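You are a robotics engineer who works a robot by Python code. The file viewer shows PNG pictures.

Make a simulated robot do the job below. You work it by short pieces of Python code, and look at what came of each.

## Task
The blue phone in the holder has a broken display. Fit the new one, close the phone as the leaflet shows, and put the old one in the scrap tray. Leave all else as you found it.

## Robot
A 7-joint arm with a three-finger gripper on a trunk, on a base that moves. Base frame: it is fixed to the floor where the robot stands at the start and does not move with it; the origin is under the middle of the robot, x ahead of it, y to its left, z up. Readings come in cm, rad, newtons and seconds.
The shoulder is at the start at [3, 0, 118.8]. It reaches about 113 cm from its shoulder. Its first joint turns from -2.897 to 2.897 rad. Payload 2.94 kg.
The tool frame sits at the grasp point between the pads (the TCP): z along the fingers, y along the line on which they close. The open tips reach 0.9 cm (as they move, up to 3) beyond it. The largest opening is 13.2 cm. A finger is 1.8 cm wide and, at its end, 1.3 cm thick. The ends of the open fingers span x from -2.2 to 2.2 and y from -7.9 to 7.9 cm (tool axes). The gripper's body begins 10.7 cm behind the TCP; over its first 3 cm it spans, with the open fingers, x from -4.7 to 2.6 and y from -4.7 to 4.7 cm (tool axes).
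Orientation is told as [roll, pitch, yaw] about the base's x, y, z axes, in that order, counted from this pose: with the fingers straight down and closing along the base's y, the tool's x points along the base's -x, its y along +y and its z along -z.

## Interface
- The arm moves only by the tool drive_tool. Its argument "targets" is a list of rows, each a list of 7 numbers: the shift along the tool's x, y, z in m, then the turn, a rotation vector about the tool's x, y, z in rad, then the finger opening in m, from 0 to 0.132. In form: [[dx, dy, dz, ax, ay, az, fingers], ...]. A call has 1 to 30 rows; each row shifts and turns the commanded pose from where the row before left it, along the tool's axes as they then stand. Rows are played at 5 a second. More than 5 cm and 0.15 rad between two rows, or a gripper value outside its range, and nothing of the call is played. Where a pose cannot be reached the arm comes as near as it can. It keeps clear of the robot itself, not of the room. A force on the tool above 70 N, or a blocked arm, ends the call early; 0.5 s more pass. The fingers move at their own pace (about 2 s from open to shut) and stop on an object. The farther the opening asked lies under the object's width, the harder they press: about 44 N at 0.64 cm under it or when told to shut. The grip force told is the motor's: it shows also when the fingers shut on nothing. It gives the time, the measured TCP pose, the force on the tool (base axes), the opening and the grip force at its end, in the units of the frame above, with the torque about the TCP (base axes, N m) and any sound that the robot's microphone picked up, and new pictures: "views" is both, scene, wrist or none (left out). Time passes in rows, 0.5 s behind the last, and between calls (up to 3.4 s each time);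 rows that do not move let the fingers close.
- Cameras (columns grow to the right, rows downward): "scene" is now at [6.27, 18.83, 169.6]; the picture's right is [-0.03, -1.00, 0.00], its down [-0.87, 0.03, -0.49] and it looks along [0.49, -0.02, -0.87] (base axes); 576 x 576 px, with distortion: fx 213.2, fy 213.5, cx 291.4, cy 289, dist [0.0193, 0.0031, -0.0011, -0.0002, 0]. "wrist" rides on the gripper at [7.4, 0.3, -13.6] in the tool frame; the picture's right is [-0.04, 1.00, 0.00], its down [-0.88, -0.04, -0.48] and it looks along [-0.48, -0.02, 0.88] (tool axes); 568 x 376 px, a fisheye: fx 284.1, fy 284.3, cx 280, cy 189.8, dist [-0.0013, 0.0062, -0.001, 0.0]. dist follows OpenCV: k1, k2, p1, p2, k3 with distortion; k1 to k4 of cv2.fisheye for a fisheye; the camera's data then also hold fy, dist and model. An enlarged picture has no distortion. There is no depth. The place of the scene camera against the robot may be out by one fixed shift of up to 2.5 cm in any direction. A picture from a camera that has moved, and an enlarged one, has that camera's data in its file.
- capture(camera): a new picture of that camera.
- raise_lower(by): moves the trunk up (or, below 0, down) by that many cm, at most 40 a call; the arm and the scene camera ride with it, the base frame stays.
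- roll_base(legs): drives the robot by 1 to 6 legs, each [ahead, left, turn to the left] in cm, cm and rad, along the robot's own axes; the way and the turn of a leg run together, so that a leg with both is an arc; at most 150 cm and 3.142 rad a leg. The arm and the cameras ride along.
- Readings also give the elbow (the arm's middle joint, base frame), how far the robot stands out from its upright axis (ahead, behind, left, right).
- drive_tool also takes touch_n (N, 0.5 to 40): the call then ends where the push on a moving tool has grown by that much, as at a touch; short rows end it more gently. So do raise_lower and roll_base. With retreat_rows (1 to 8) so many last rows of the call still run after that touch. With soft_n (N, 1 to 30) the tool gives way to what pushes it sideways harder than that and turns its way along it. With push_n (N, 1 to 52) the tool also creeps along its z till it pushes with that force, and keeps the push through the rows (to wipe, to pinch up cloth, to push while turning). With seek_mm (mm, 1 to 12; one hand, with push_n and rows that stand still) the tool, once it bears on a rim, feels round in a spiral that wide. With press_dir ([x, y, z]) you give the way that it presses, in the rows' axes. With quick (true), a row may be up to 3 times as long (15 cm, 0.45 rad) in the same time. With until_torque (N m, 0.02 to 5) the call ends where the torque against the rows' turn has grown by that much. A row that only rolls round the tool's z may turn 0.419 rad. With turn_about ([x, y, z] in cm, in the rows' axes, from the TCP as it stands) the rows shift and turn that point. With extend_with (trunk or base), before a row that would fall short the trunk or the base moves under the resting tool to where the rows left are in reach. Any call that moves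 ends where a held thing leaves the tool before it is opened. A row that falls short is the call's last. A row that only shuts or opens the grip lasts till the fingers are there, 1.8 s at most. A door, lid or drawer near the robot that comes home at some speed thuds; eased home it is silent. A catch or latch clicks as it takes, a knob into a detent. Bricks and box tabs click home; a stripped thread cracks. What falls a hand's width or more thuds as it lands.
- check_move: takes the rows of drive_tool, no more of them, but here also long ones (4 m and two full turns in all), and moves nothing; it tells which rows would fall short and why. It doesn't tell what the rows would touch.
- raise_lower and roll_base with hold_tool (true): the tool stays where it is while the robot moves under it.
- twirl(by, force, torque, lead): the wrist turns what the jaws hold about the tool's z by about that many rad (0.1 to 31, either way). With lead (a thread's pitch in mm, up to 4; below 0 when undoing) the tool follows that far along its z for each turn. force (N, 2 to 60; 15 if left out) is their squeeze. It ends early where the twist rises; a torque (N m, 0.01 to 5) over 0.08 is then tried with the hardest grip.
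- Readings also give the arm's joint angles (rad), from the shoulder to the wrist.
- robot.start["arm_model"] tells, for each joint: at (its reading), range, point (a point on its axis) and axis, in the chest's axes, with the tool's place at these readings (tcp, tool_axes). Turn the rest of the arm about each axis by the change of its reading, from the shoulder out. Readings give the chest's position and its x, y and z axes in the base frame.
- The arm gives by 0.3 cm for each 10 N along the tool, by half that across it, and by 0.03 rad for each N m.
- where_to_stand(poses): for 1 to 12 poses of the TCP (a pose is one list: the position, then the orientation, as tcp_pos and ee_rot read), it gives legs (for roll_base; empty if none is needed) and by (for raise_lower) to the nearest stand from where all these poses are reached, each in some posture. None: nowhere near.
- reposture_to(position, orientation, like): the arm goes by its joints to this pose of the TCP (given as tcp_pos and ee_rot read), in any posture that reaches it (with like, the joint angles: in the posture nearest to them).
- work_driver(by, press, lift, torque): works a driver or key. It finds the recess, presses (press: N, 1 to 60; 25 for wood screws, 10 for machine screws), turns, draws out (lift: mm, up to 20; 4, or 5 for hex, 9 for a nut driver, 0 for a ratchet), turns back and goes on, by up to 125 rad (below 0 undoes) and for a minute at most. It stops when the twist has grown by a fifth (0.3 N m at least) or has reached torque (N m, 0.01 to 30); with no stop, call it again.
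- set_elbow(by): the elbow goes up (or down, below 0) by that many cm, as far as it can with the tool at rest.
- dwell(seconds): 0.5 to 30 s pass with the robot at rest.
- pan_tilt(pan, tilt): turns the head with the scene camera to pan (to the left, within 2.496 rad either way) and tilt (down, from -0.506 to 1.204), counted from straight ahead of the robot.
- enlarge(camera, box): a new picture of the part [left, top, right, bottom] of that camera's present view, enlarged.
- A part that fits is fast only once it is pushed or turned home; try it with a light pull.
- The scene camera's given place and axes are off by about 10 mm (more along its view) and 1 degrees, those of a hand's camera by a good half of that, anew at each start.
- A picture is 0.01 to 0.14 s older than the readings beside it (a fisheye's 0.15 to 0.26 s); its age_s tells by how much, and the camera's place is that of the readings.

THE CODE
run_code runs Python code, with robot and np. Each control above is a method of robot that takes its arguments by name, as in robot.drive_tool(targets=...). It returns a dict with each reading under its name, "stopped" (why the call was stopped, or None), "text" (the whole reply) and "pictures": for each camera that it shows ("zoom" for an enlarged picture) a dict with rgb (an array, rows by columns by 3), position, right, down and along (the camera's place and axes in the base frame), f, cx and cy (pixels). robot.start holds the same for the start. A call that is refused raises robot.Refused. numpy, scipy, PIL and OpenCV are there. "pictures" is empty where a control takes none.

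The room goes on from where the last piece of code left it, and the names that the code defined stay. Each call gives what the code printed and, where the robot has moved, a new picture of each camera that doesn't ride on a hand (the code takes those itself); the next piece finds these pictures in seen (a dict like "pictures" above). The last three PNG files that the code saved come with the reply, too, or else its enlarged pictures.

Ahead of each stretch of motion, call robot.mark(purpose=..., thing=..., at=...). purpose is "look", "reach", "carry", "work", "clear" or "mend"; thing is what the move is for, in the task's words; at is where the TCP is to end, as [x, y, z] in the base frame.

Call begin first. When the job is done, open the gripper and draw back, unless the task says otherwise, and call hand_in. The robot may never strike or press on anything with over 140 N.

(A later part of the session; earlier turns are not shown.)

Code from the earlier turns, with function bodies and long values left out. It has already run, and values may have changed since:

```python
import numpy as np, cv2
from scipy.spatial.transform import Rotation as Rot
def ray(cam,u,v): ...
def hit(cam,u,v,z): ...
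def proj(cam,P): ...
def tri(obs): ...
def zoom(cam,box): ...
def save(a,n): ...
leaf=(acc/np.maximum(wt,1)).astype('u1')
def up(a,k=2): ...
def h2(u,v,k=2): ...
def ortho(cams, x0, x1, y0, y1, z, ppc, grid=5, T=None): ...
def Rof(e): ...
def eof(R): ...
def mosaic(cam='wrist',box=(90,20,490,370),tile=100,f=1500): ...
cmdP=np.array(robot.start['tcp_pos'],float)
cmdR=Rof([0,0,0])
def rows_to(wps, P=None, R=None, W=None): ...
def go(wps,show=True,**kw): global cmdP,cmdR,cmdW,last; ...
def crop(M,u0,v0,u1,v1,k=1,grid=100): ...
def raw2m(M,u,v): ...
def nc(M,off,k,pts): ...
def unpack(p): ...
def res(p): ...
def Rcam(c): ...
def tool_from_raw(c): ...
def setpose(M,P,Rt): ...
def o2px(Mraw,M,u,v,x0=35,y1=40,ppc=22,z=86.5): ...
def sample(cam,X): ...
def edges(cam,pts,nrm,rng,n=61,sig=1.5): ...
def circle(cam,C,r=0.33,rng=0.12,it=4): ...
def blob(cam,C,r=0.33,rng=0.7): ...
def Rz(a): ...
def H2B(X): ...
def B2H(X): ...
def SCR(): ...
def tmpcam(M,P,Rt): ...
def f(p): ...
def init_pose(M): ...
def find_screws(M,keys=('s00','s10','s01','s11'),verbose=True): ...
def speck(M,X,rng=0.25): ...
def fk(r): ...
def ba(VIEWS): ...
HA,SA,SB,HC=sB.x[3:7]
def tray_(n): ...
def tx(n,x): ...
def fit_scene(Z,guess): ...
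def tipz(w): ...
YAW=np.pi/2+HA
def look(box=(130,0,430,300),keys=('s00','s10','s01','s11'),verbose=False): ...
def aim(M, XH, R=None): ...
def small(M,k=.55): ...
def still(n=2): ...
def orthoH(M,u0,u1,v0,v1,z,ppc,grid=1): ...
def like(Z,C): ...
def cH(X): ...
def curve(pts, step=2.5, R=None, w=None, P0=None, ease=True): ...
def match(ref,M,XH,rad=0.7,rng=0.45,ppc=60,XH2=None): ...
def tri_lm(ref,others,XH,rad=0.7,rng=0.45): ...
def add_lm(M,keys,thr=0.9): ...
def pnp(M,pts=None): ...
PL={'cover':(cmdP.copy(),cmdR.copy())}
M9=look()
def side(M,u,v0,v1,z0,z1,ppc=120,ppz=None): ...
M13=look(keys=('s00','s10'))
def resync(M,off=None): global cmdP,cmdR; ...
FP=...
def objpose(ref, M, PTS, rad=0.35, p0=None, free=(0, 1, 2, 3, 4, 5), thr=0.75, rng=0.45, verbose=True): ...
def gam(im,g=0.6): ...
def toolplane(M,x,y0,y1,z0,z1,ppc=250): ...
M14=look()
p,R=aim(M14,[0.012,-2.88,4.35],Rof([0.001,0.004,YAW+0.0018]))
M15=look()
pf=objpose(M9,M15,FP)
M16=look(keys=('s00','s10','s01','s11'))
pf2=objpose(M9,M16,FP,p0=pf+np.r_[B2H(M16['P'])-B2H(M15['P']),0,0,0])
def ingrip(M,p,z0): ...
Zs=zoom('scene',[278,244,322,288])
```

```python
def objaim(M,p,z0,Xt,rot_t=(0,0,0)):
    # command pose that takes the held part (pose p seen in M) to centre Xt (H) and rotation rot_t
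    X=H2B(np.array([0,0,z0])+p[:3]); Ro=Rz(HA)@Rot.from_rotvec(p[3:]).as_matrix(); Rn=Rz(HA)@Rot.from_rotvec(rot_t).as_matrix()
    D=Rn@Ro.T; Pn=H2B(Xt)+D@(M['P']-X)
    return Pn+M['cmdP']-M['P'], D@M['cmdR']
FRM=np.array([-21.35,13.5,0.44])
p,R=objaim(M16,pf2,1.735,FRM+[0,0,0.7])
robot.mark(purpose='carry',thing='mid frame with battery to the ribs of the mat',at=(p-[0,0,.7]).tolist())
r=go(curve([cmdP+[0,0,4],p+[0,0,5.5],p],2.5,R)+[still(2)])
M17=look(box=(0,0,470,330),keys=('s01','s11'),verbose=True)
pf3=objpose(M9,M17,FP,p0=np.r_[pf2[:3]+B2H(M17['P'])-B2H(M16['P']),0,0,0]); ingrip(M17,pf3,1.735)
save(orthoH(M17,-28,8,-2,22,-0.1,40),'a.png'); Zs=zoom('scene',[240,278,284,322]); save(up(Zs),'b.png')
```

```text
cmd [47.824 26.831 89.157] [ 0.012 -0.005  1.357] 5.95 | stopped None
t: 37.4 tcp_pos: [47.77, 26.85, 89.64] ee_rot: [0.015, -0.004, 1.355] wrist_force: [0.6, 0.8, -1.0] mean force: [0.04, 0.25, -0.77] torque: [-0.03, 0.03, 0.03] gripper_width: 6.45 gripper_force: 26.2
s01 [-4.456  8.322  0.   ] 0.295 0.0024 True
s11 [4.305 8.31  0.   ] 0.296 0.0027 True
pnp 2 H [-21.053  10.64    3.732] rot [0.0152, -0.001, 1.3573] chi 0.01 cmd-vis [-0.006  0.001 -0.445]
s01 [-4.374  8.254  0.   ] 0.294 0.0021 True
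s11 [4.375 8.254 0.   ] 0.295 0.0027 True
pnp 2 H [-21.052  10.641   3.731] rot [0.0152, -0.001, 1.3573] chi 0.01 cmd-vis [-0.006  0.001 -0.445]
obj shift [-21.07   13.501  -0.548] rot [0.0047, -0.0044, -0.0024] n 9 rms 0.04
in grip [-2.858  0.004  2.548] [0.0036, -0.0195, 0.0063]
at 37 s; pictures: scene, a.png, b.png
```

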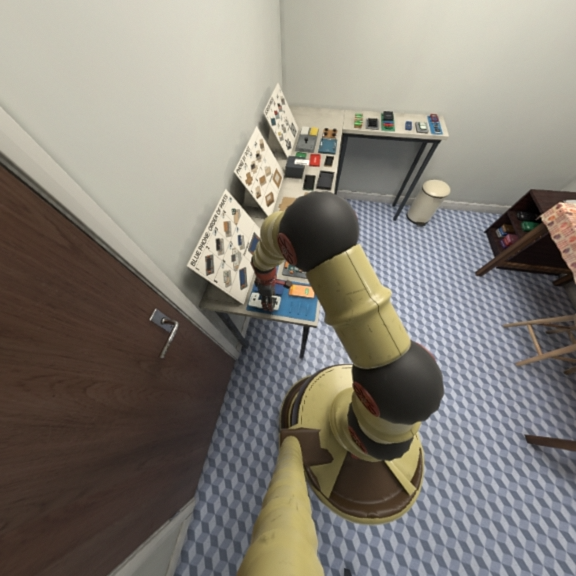

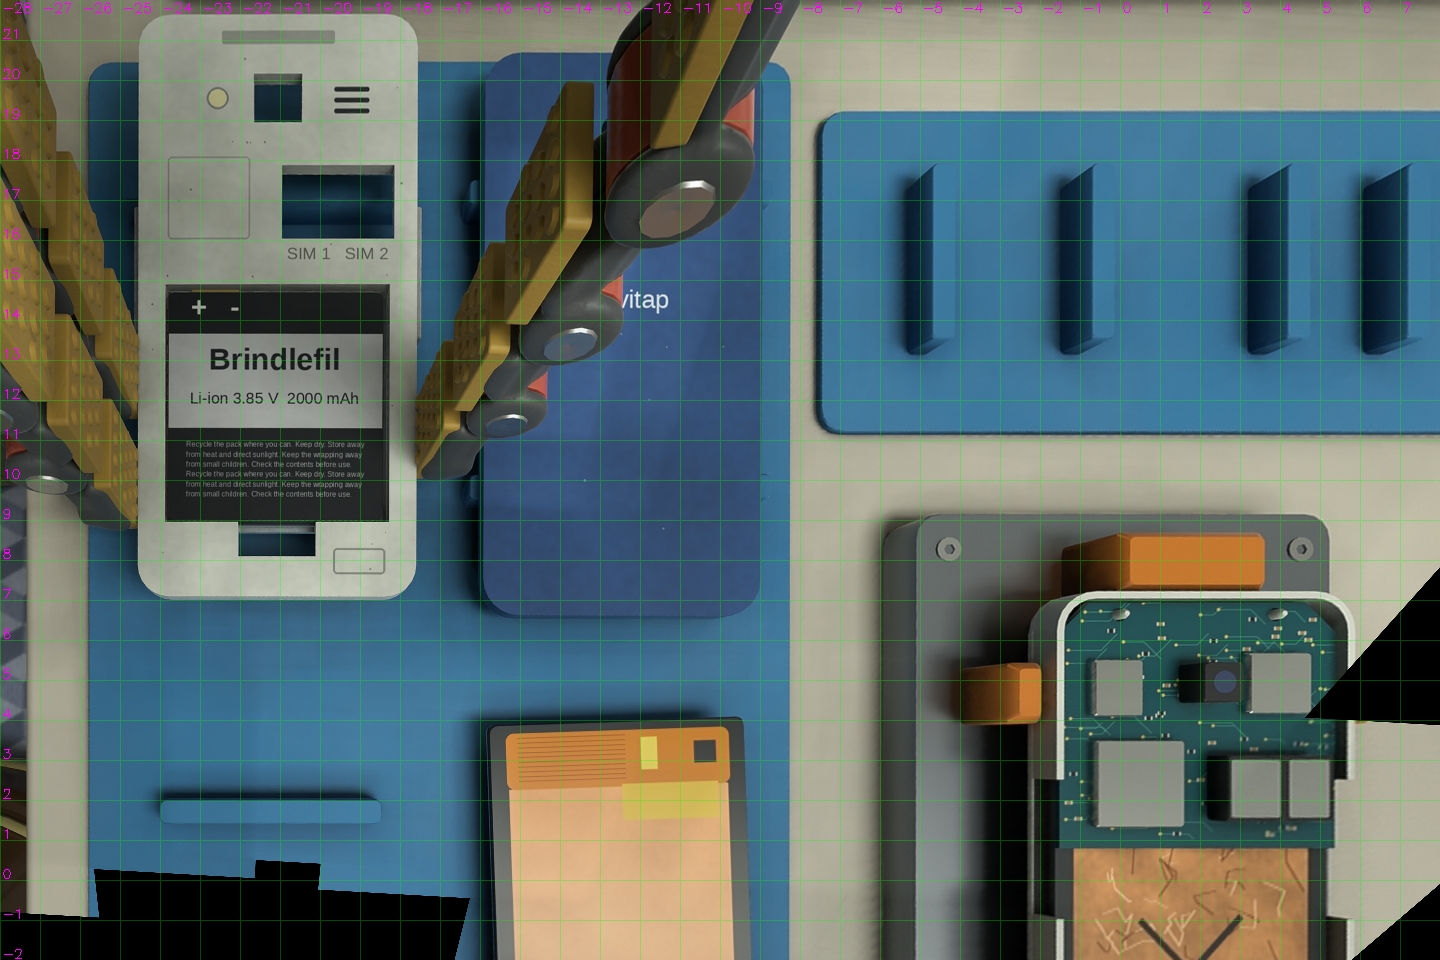

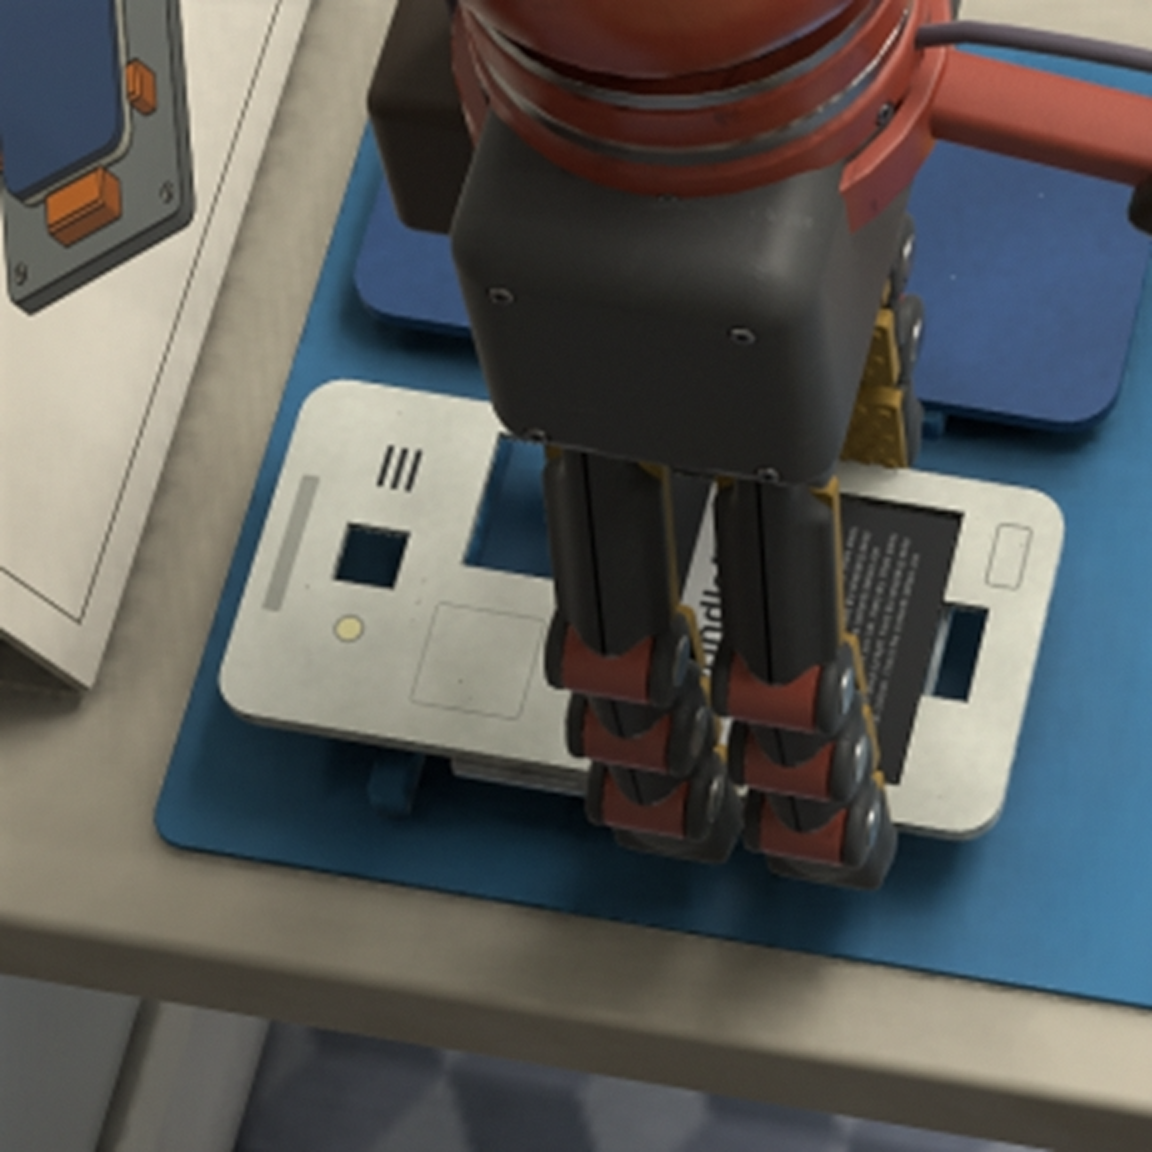

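```python
p,R=objaim(M17,pf3,1.735,FRM+[0.08,0,-0.05],(0.002,-0.002,-0.002))
r=go([(p,R,None,0.17),still(3)],touch_n=5)
save(crop(M17,0,0,M17['rgb'].shape[1],M17['rgb'].shape[0],.3,500),'a.png'); Zs=zoom('scene',[240,278,284,322]); save(up(Zs),'b.png')
save(side(M17,-3.39,-3,7.5,0.4,2.2,140,250),'c.png')
```

```text
cmd [47.637 26.876 88.368] [ 0.014 -0.002  1.357] 5.95 | stopped stopped in row 6: the force on the tool changed by as much as was asked; the commanded pose now lies on the row's line, as far along as the tool got
t: 39.1 tcp_pos: [47.41, 26.95, 88.89] ee_rot: [0.015, -0.002, 1.355] wrist_force: [0.5, 0.1, -0.6] torque: [0.03, -0.01, 0.04] gripper_width: 6.45 gripper_force: 26.0 stopped in row 6: the force on the tool changed by as much as was asked; the commanded pose now lies on the row's line, as far along as the tool got
at 39 s; pictures: scene, a.png, b.png, c.png
```

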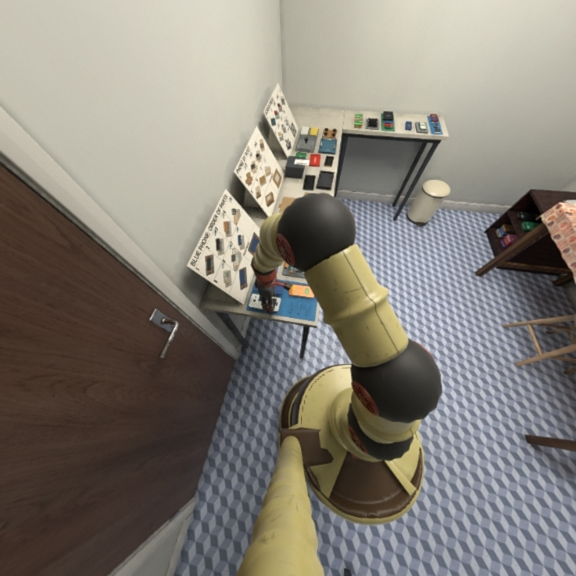

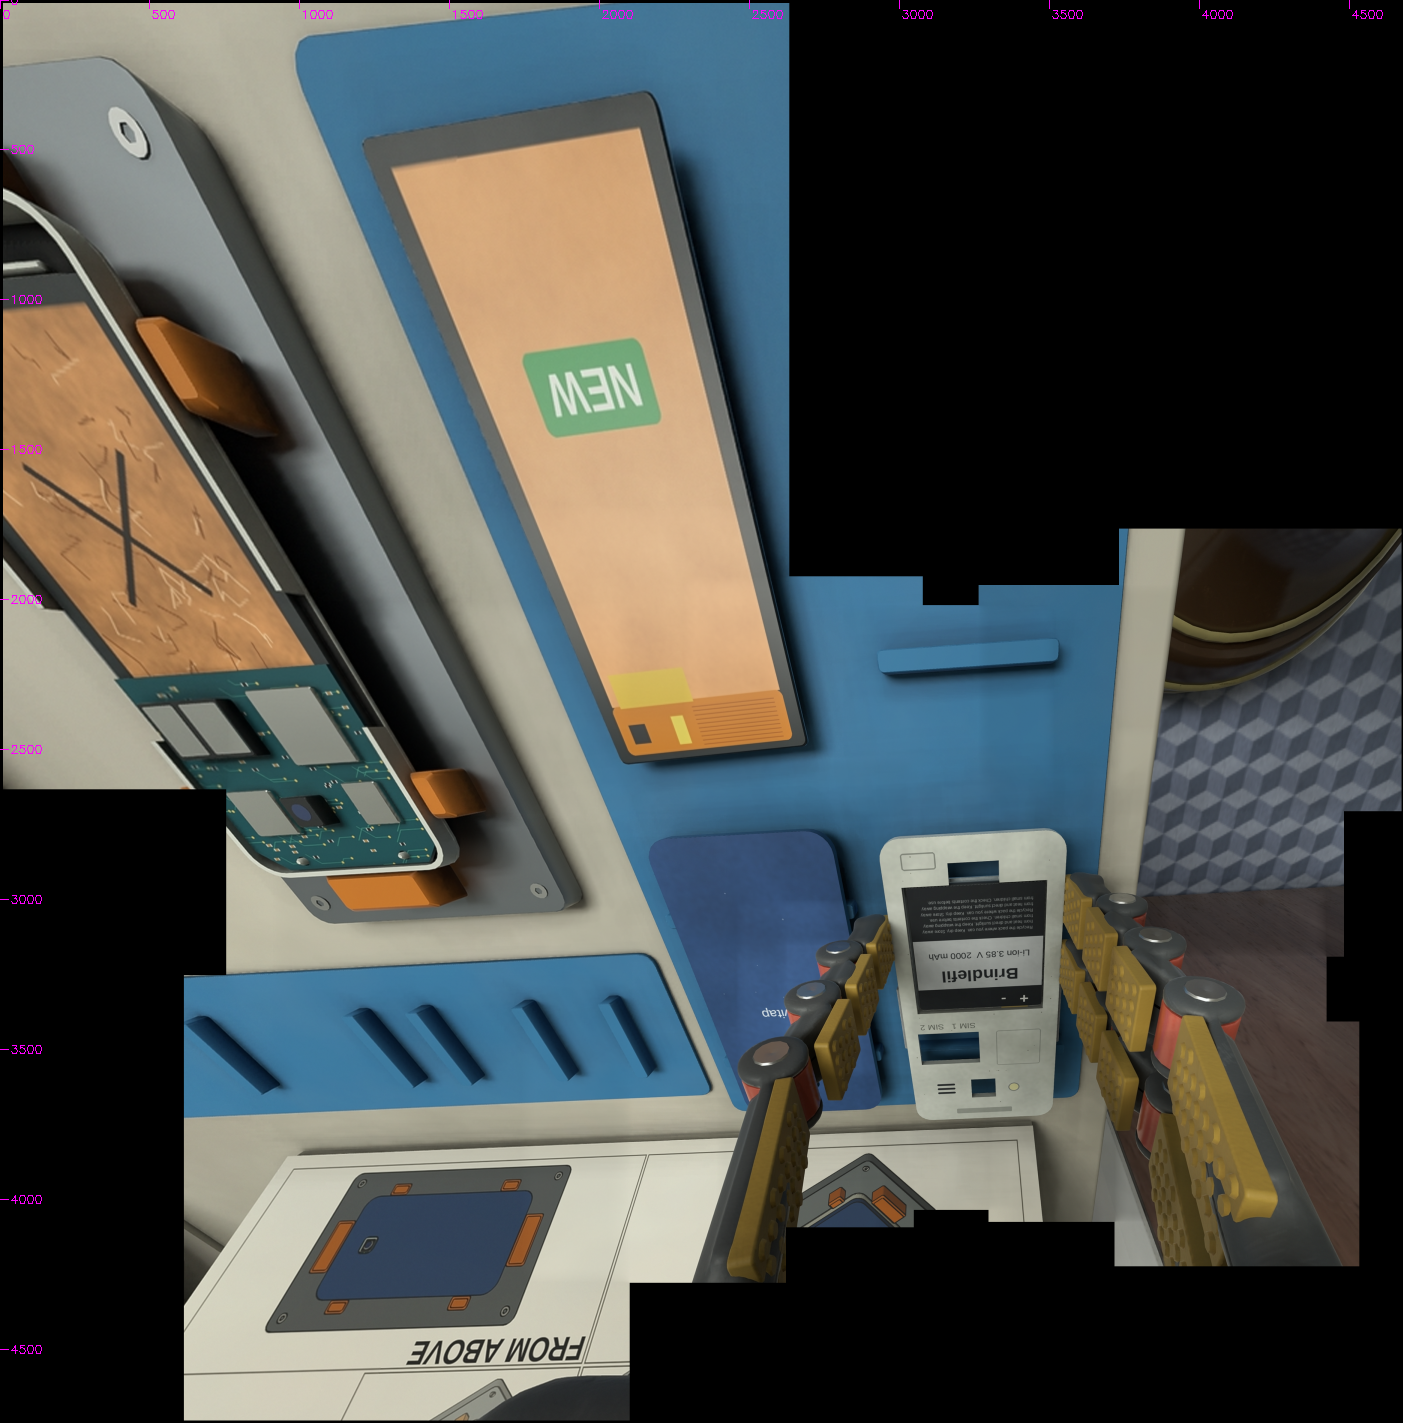

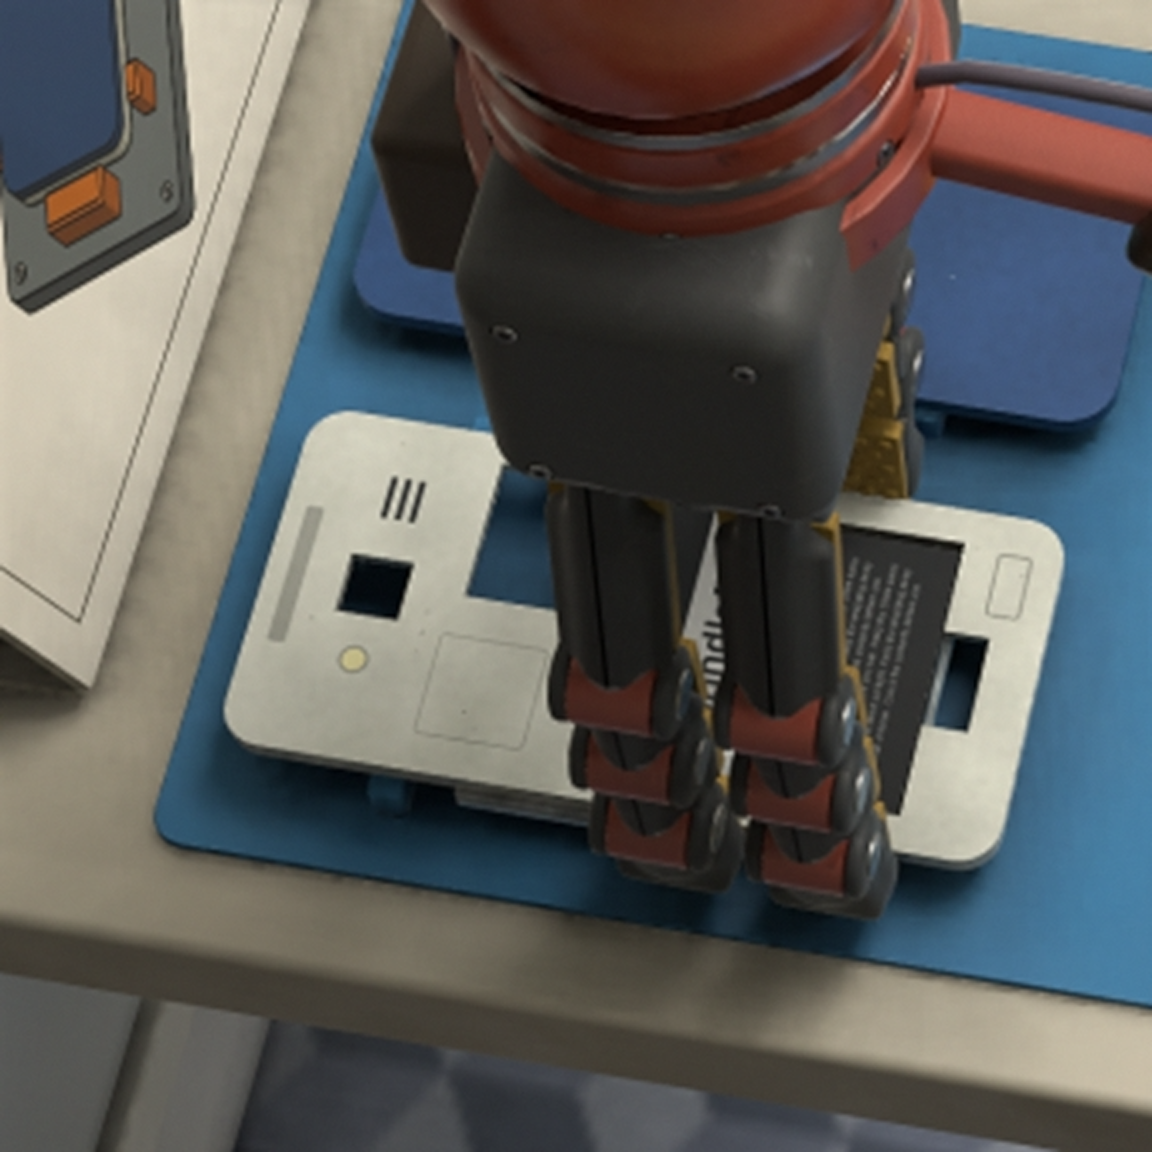

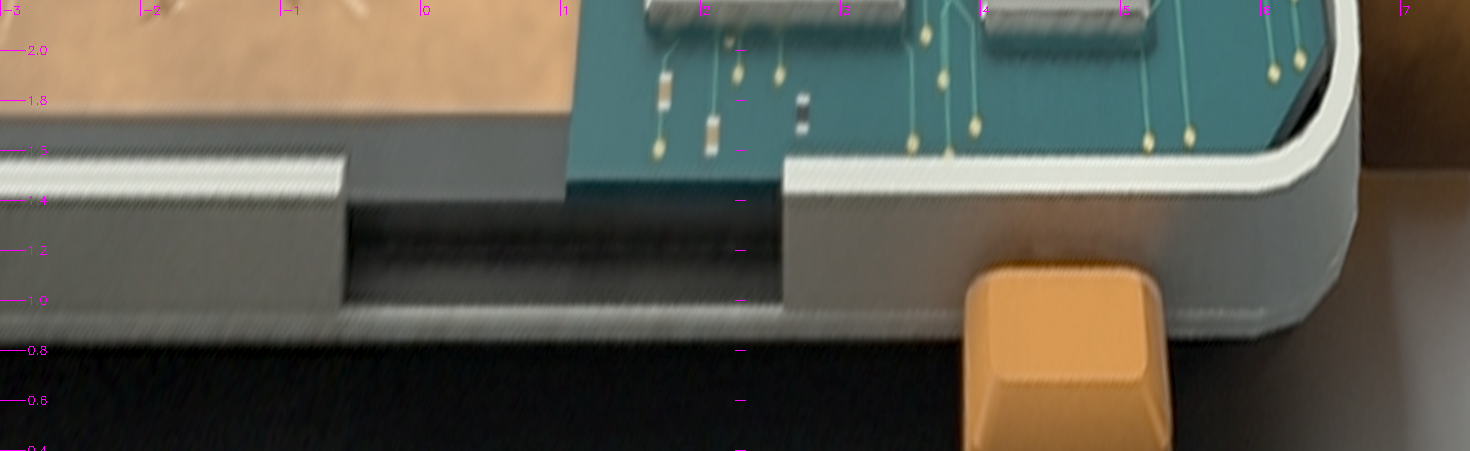

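```python
find_screws(M17,('s00','s01','s11')); add_lm(M17,['m_fr','d_10']); pnp(M17)
M18=look(box=(0,0,260,200),keys=('s00','s01','s11')); add_lm(M18,['m_fr','d_10']); pnp(M18)
save(gam(orthoH(M17,-4,5,-1,8,1.27,140,0.5),.8),'a.png')
save(side(M17,-3.39,-3,7.5,0.4,2.2,140,250),'b.png')
tri_lm(M9,[M17],[0,4.73,1.7],0.25);tri_lm(M9,[M17],[1.43,2.95,1.65],0.2)
save(up(leaf[180:430,1190:1560],3.5),'c.png')
```

```text
s00 [-4.411 -8.19   0.   ] 0.294 0.0028 True
s01 [-4.374  8.254  0.   ] 0.294 0.0022 True
s11 [4.374 8.254 0.   ] 0.295 0.0025 True
m_fr [0.052 0.134 0.   ] 0.891
d_10 [-0.009  0.058  0.   ] 0.985
pnp 4 H [-21.087  10.64    3.786] rot [0.0165, 0.0013, 1.3573] chi 0.94 cmd-vis [ 0.028 -0.006 -0.499]
pnp 3 H [-21.333  10.606   3.058] rot [0.0176, 0.0014, 1.3582] chi 0.0 cmd-vis [ 0.088  0.022 -0.56 ]
pnp 3 H [-21.333  10.605   3.06 ] rot [0.0177, 0.0014, 1.3582] chi 0.0 cmd-vis [ 0.089  0.023 -0.562]
m_fr [0.196 0.256 0.   ] 0.218
d_10 [ 0.011 -0.01   0.   ] 0.986
pnp 4 H [-21.328  10.621   3.045] rot [0.0173, 0.0021, 1.3576] chi 1.09 cmd-vis [ 0.08   0.008 -0.547]
[0.007 4.727 1.738] [0.011 0.011] [0.955]
[1.436 2.958 1.672] [0.01 0.01] [0.934]
at 39 s; pictures: a.png, b.png, c.png
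```

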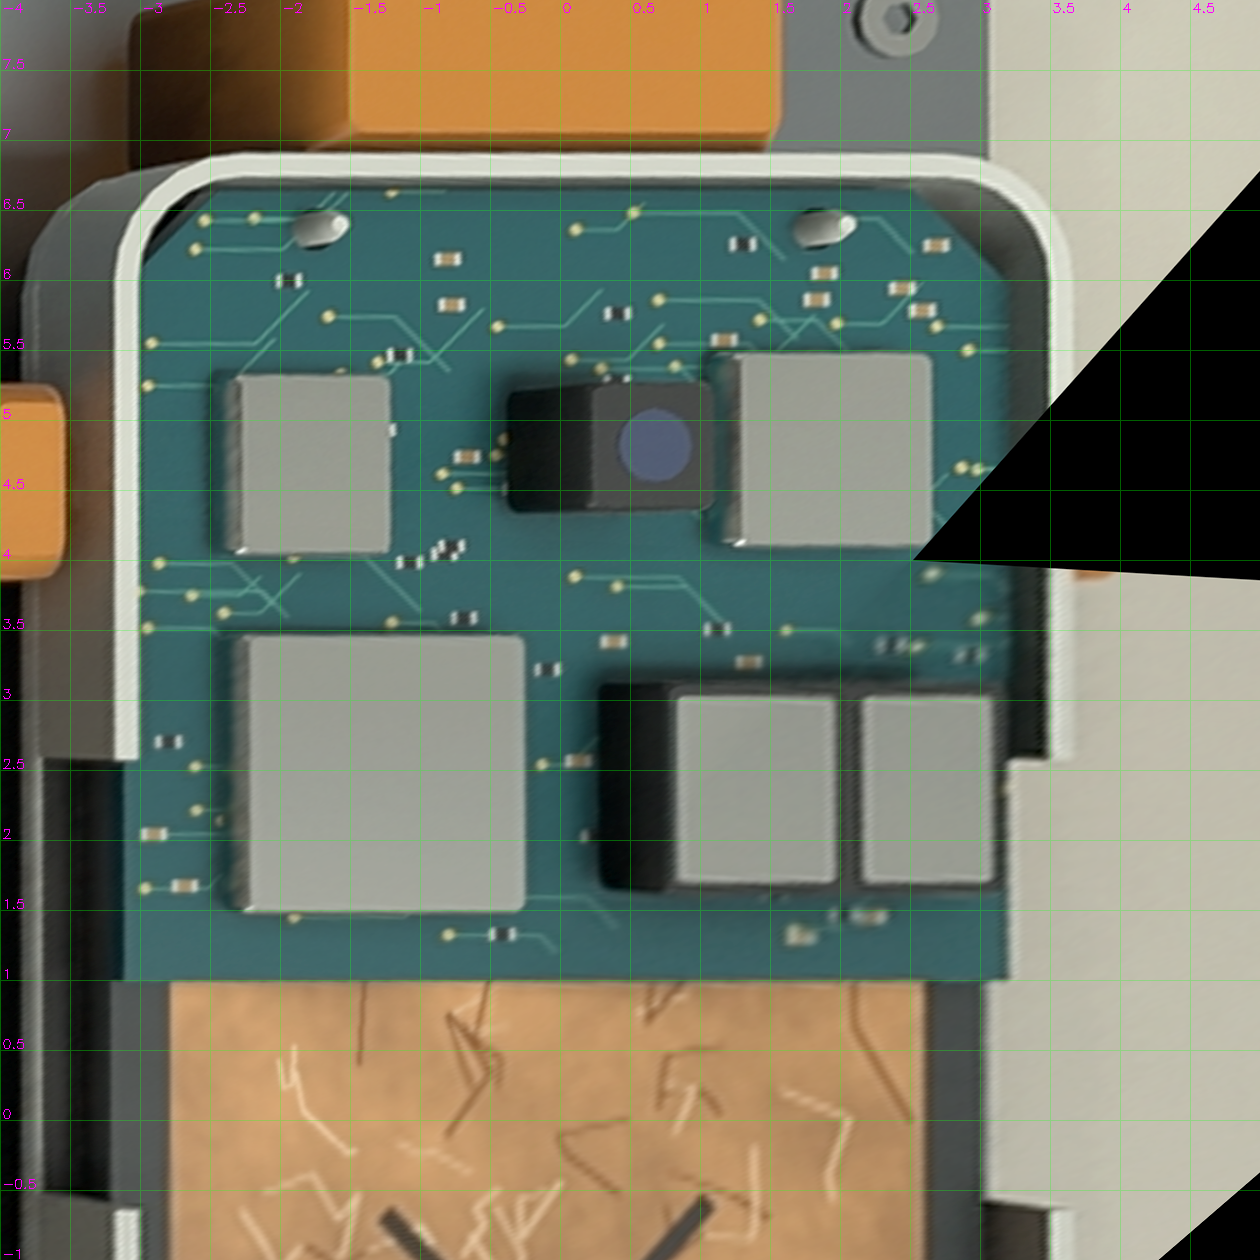

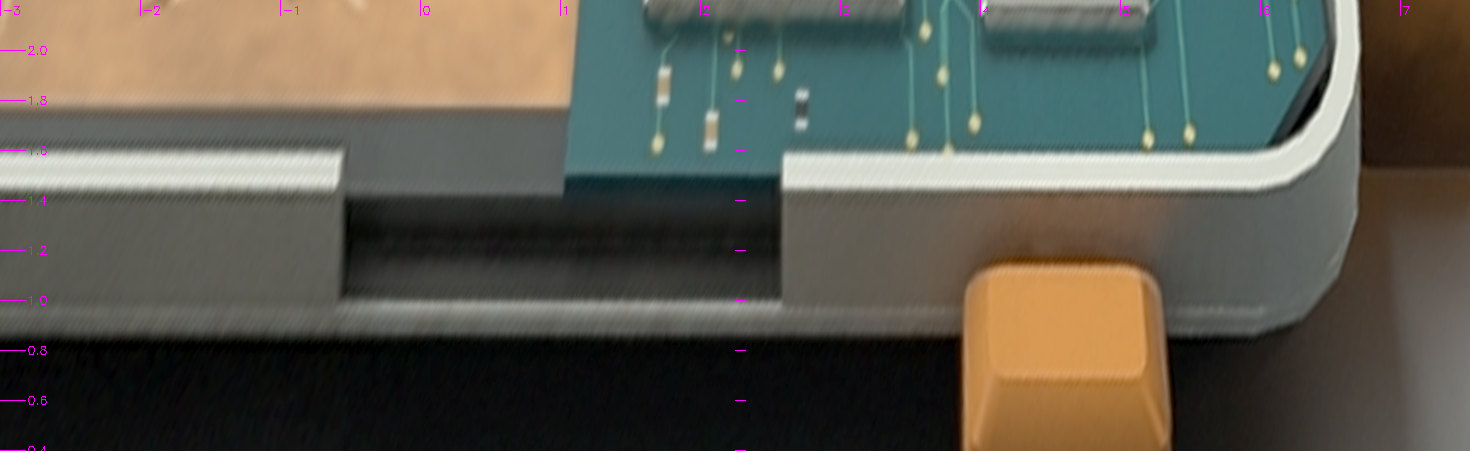

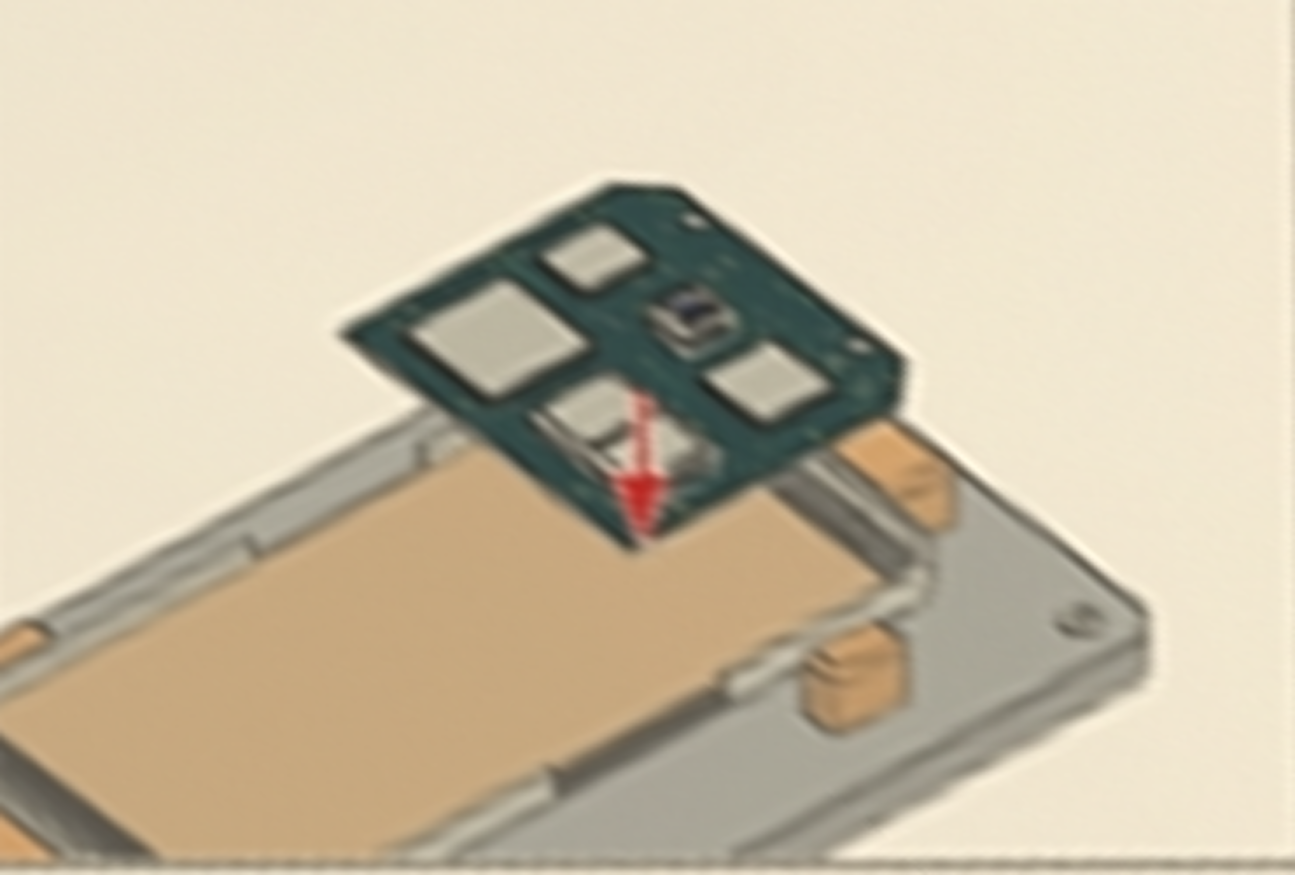

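```python
cmdP=cmdP+[0.01,0,0.05]
PL['frame']=(cmdP.copy(),cmdR.copy(),B2H(M18['P']))
robot.mark(purpose='clear',thing='mid frame',at=(cmdP+[0,0,1.2]).tolist())
r=go([(None,None,6.95,1,1),(cmdP+[0,0,1.2],None,None,0.6)])
OFFP=np.array([0.24,-0.07,-0.45]); RC=Rof([-0.002,-0.003,1.363])
SIM=np.array([1.455,1.52,4.39])
robot.mark(purpose='reach',thing='main board, by its SIM holder',at=cH(SIM).tolist())
r=go(curve([cmdP+[0,0,5],cH(SIM+[0,0,4.5]),cH(SIM+[0,0,0.9])],3.5,RC,3.0)+[still(2)])
M19=look(verbose=True)
save(small(M19),'a.png'); save(gam(orthoH(M19,-5,5,-8,8,1.18,80,1),.8),'b.png'); Zs=zoom('scene',[240,240,322,322]); save(up(Zs),'c.png')
```

```text
cmd [47.647 26.876 89.618] [ 0.014 -0.002  1.357] 6.95 | stopped None
t: 40.5 tcp_pos: [47.43, 26.8, 90.14] ee_rot: [0.015, -0.002, 1.355] wrist_force: [-0.3, 0.9, 0.1] torque: [0.03, 0.01, -0.02] gripper_width: 6.96 gripper_force: 0.1
cmd [68.252 13.252 90.711] [-0.002 -0.003  1.363] 3.0 | stopped None
t: 43.0 tcp_pos: [67.98, 13.16, 90.99] ee_rot: [0.002, -0.002, 1.367] wrist_force: [-0.2, 0.4, 0.7] mean force: [0.28, -0.14, -0.18] torque: [-0.02, -0.04, 0.02] gripper_width: 2.97 gripper_force: 0.0
s00 [-4.323 -8.226  0.   ] 0.288 0.002 True
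s10 [ 4.335 -8.234  0.   ] 0.29 0.0016 True
s01 [-4.258  8.804  0.   ] 0.357 0.0229 False
s11 [4.359 8.17  0.   ] 0.294 0.0046 True
pnp 3 H [1.415 1.426 5.267] rot [0.0045, 0.0029, 1.3678] chi 0.03 cmd-vis [ 0.298  0.014 -0.427]
s00 [-4.374 -8.254  0.   ] 0.292 0.0019 True
s10 [ 4.374 -8.254  0.   ] 0.293 0.0016 True
s01 [-4.153  8.83   0.   ] 0.254 0.0267 False
s11 [4.377 8.253 0.   ] 0.297 0.0034 True
pnp 3 H [1.408 1.428 5.266] rot [0.0037, 0.0031, 1.368] chi 0.02 cmd-vis [ 0.304  0.011 -0.426]
at 43 s; pictures: scene, a.png, b.png, c.png
```

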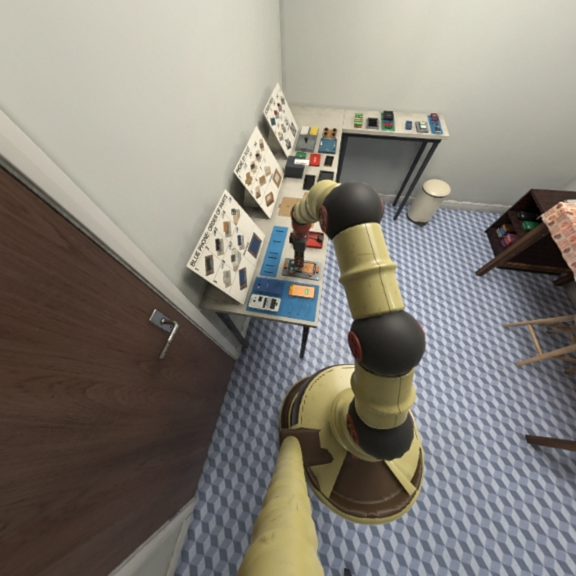

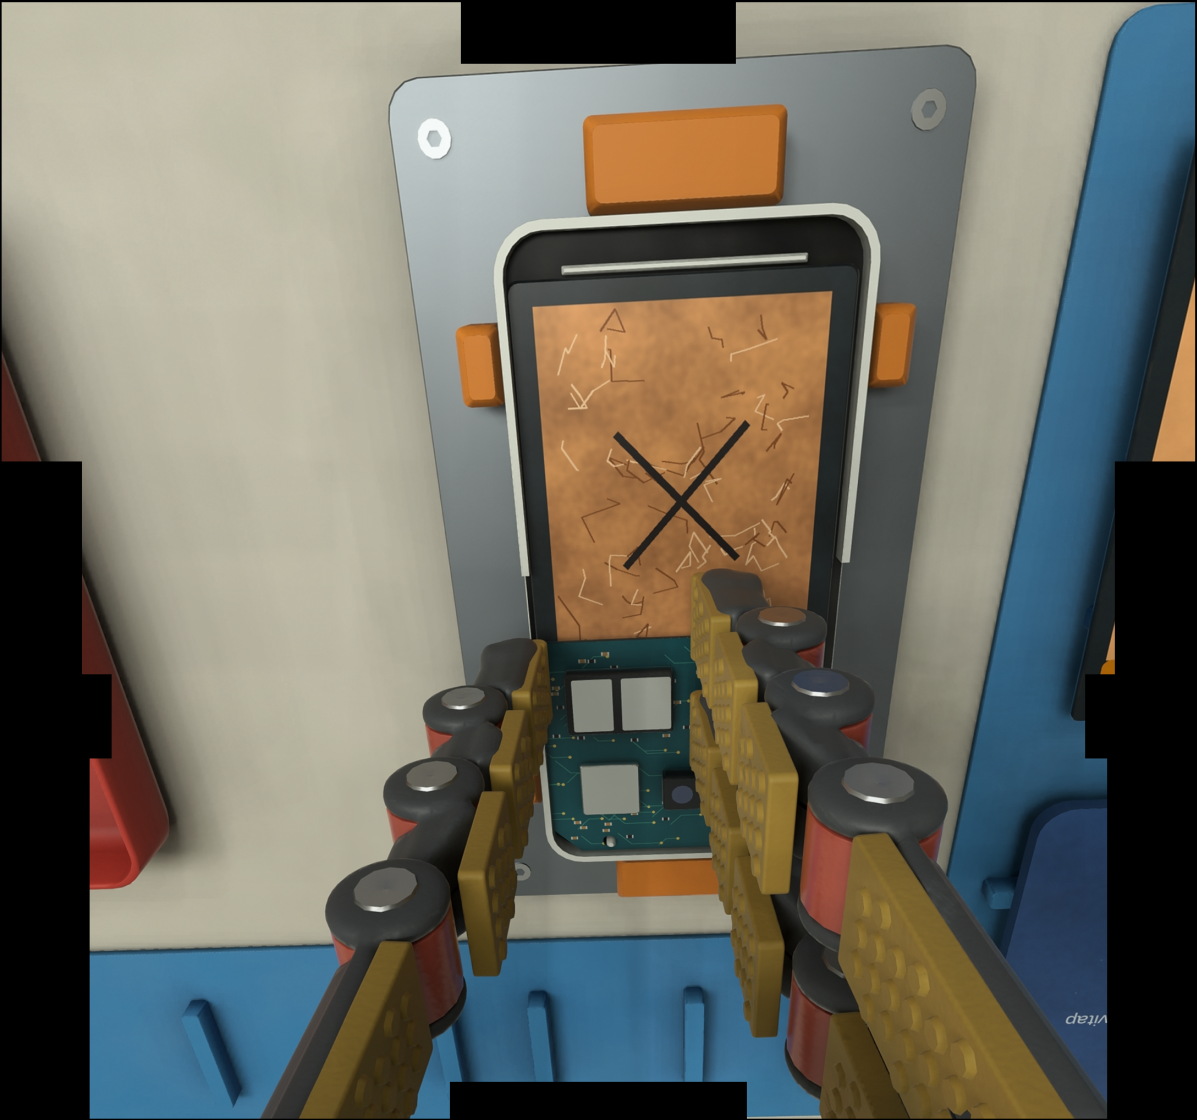

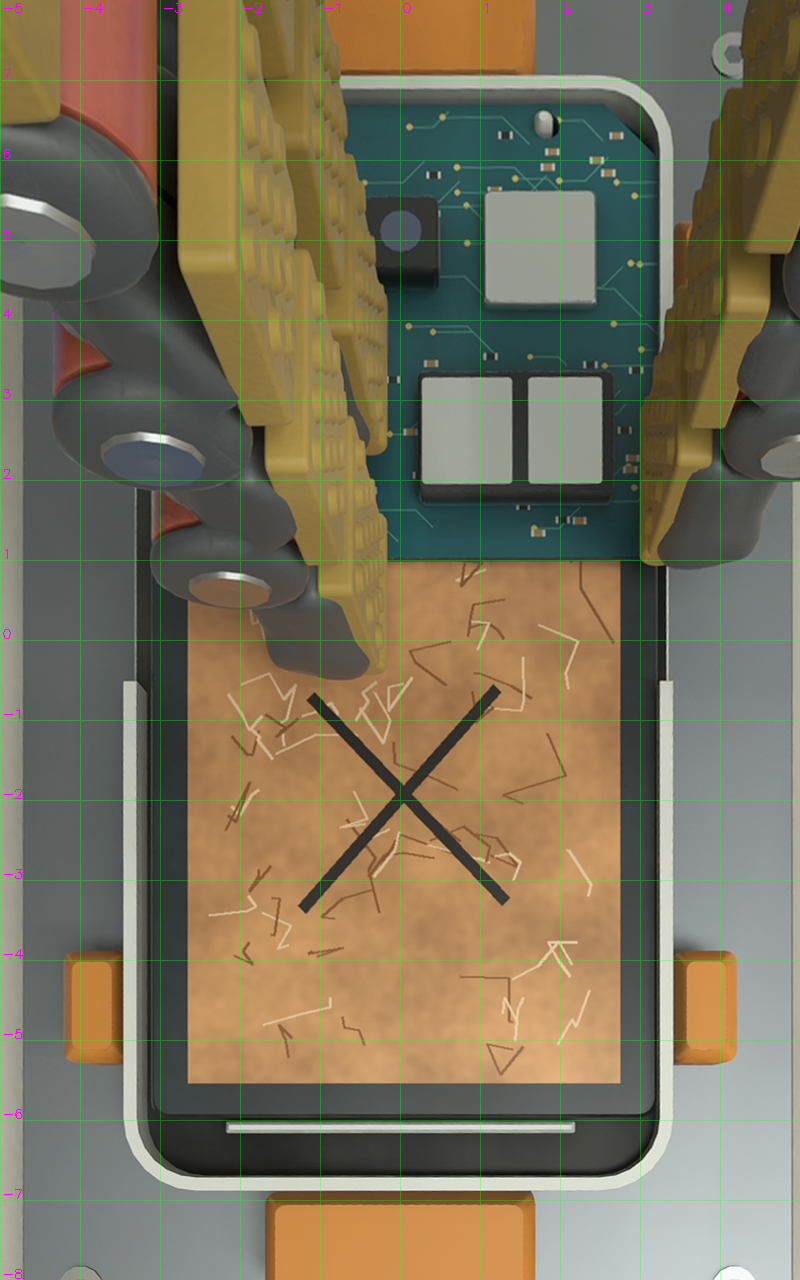

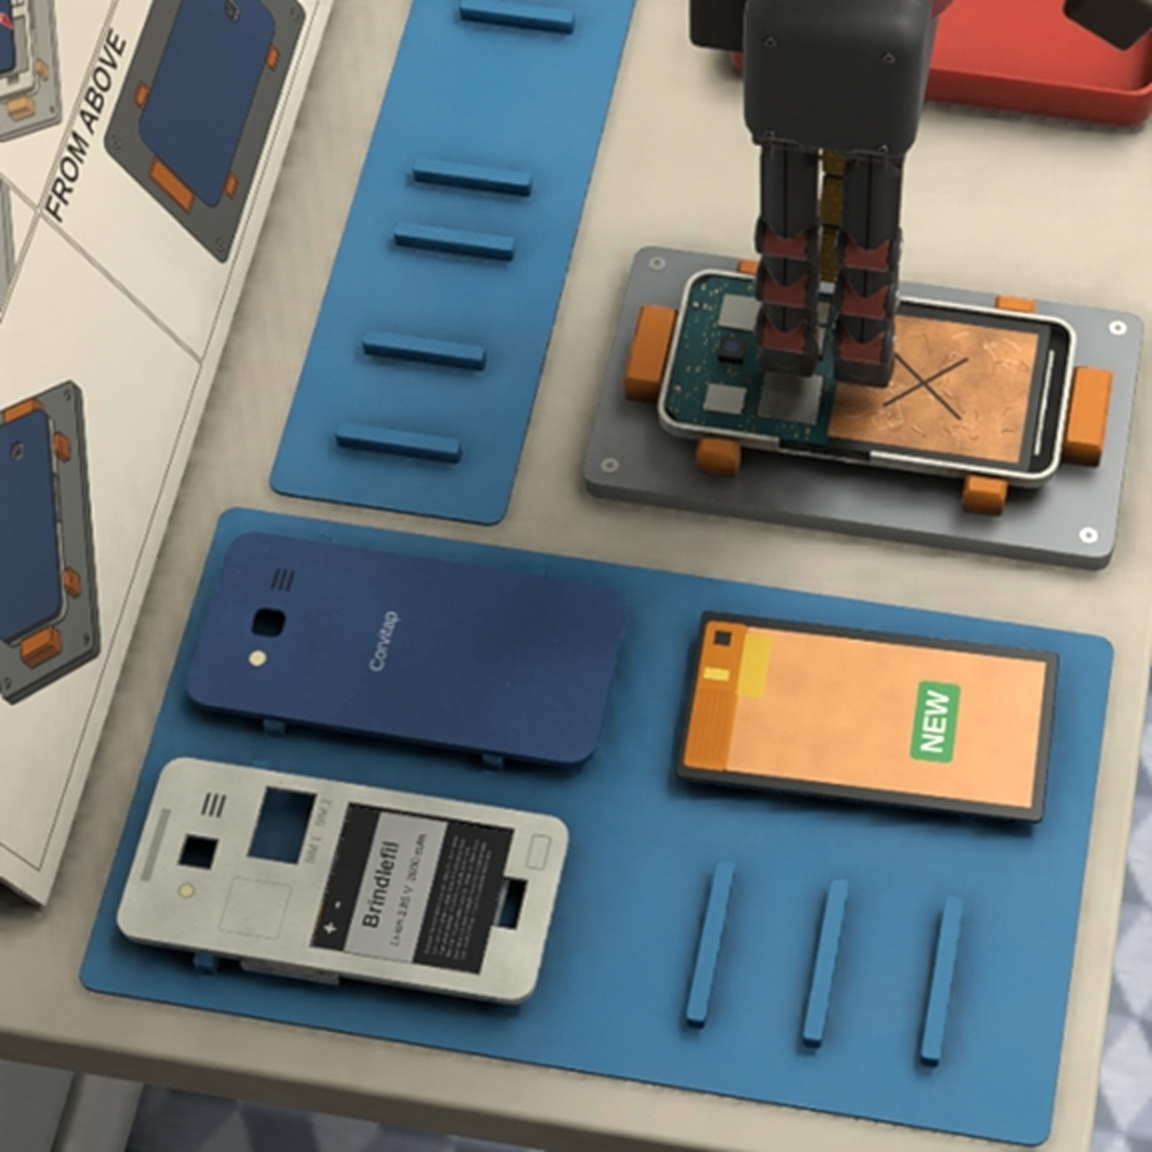

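```python
for nm,X,rad in [('board',[1.9,5.95,1.27],.3),('board',[0.6,3.7,1.27],.3),('board',[0.4,6.2,1.27],.3),('sim',[1.48,3.0,1.65],.2),('sim',[1.48,1.75,1.65],.15),('shield',[2.35,5.4,1.37],.15),('cam',[0.05,4.75,1.71],.3),('disp',[0.03,-1.95,1.18],.5),('disp',[-1.7,-0.9,1.18],.5),('disp',[1.0,0.4,1.18],.4),('wall',[3.3,-0.55,1.46],.1)]:
    print(nm,end=' '); tri_lm(M19,[M17],X,rad,0.25)
save(np.hstack([toolplane(M19,0.895,-3.2,-1.0,1.5,3.6),toolplane(M19,2.195,1.0,3.2,1.5,3.6)]),'a.png')
save(gam(orthoH(M19,-1,4.5,0.5,7.5,1.65,170,0.5),.8),'b.png')
```

```text
board [1.901 5.958 1.263] [0.001 0.001] [0.948]
board [0.601 3.709 1.265] [0.002 0.002] [0.929]
board [0.401 6.213 1.262] [0.002 0.002] [0.951]
sim [1.48  3.002 1.646] [0. 0.] [0.945]
sim [1.48  1.751 1.647] [0.001 0.001] [0.954]
shield [2.348 5.367 1.423] [0.001 0.001] [0.99]
cam [0.051 4.753 1.713] [0.002 0.002] [0.943]
disp [ 0.029 -1.948  1.169] [0. 0.] [0.967]
disp [-1.702 -0.895  1.168] [0.001 0.001] [0.787]
disp [0.999 0.401 1.169] [0.002 0.002] [0.794]
wall [ 3.293 -0.568  1.466] [0.009 0.009] [0.63]
at 43 s; pictures: a.png, b.png
```

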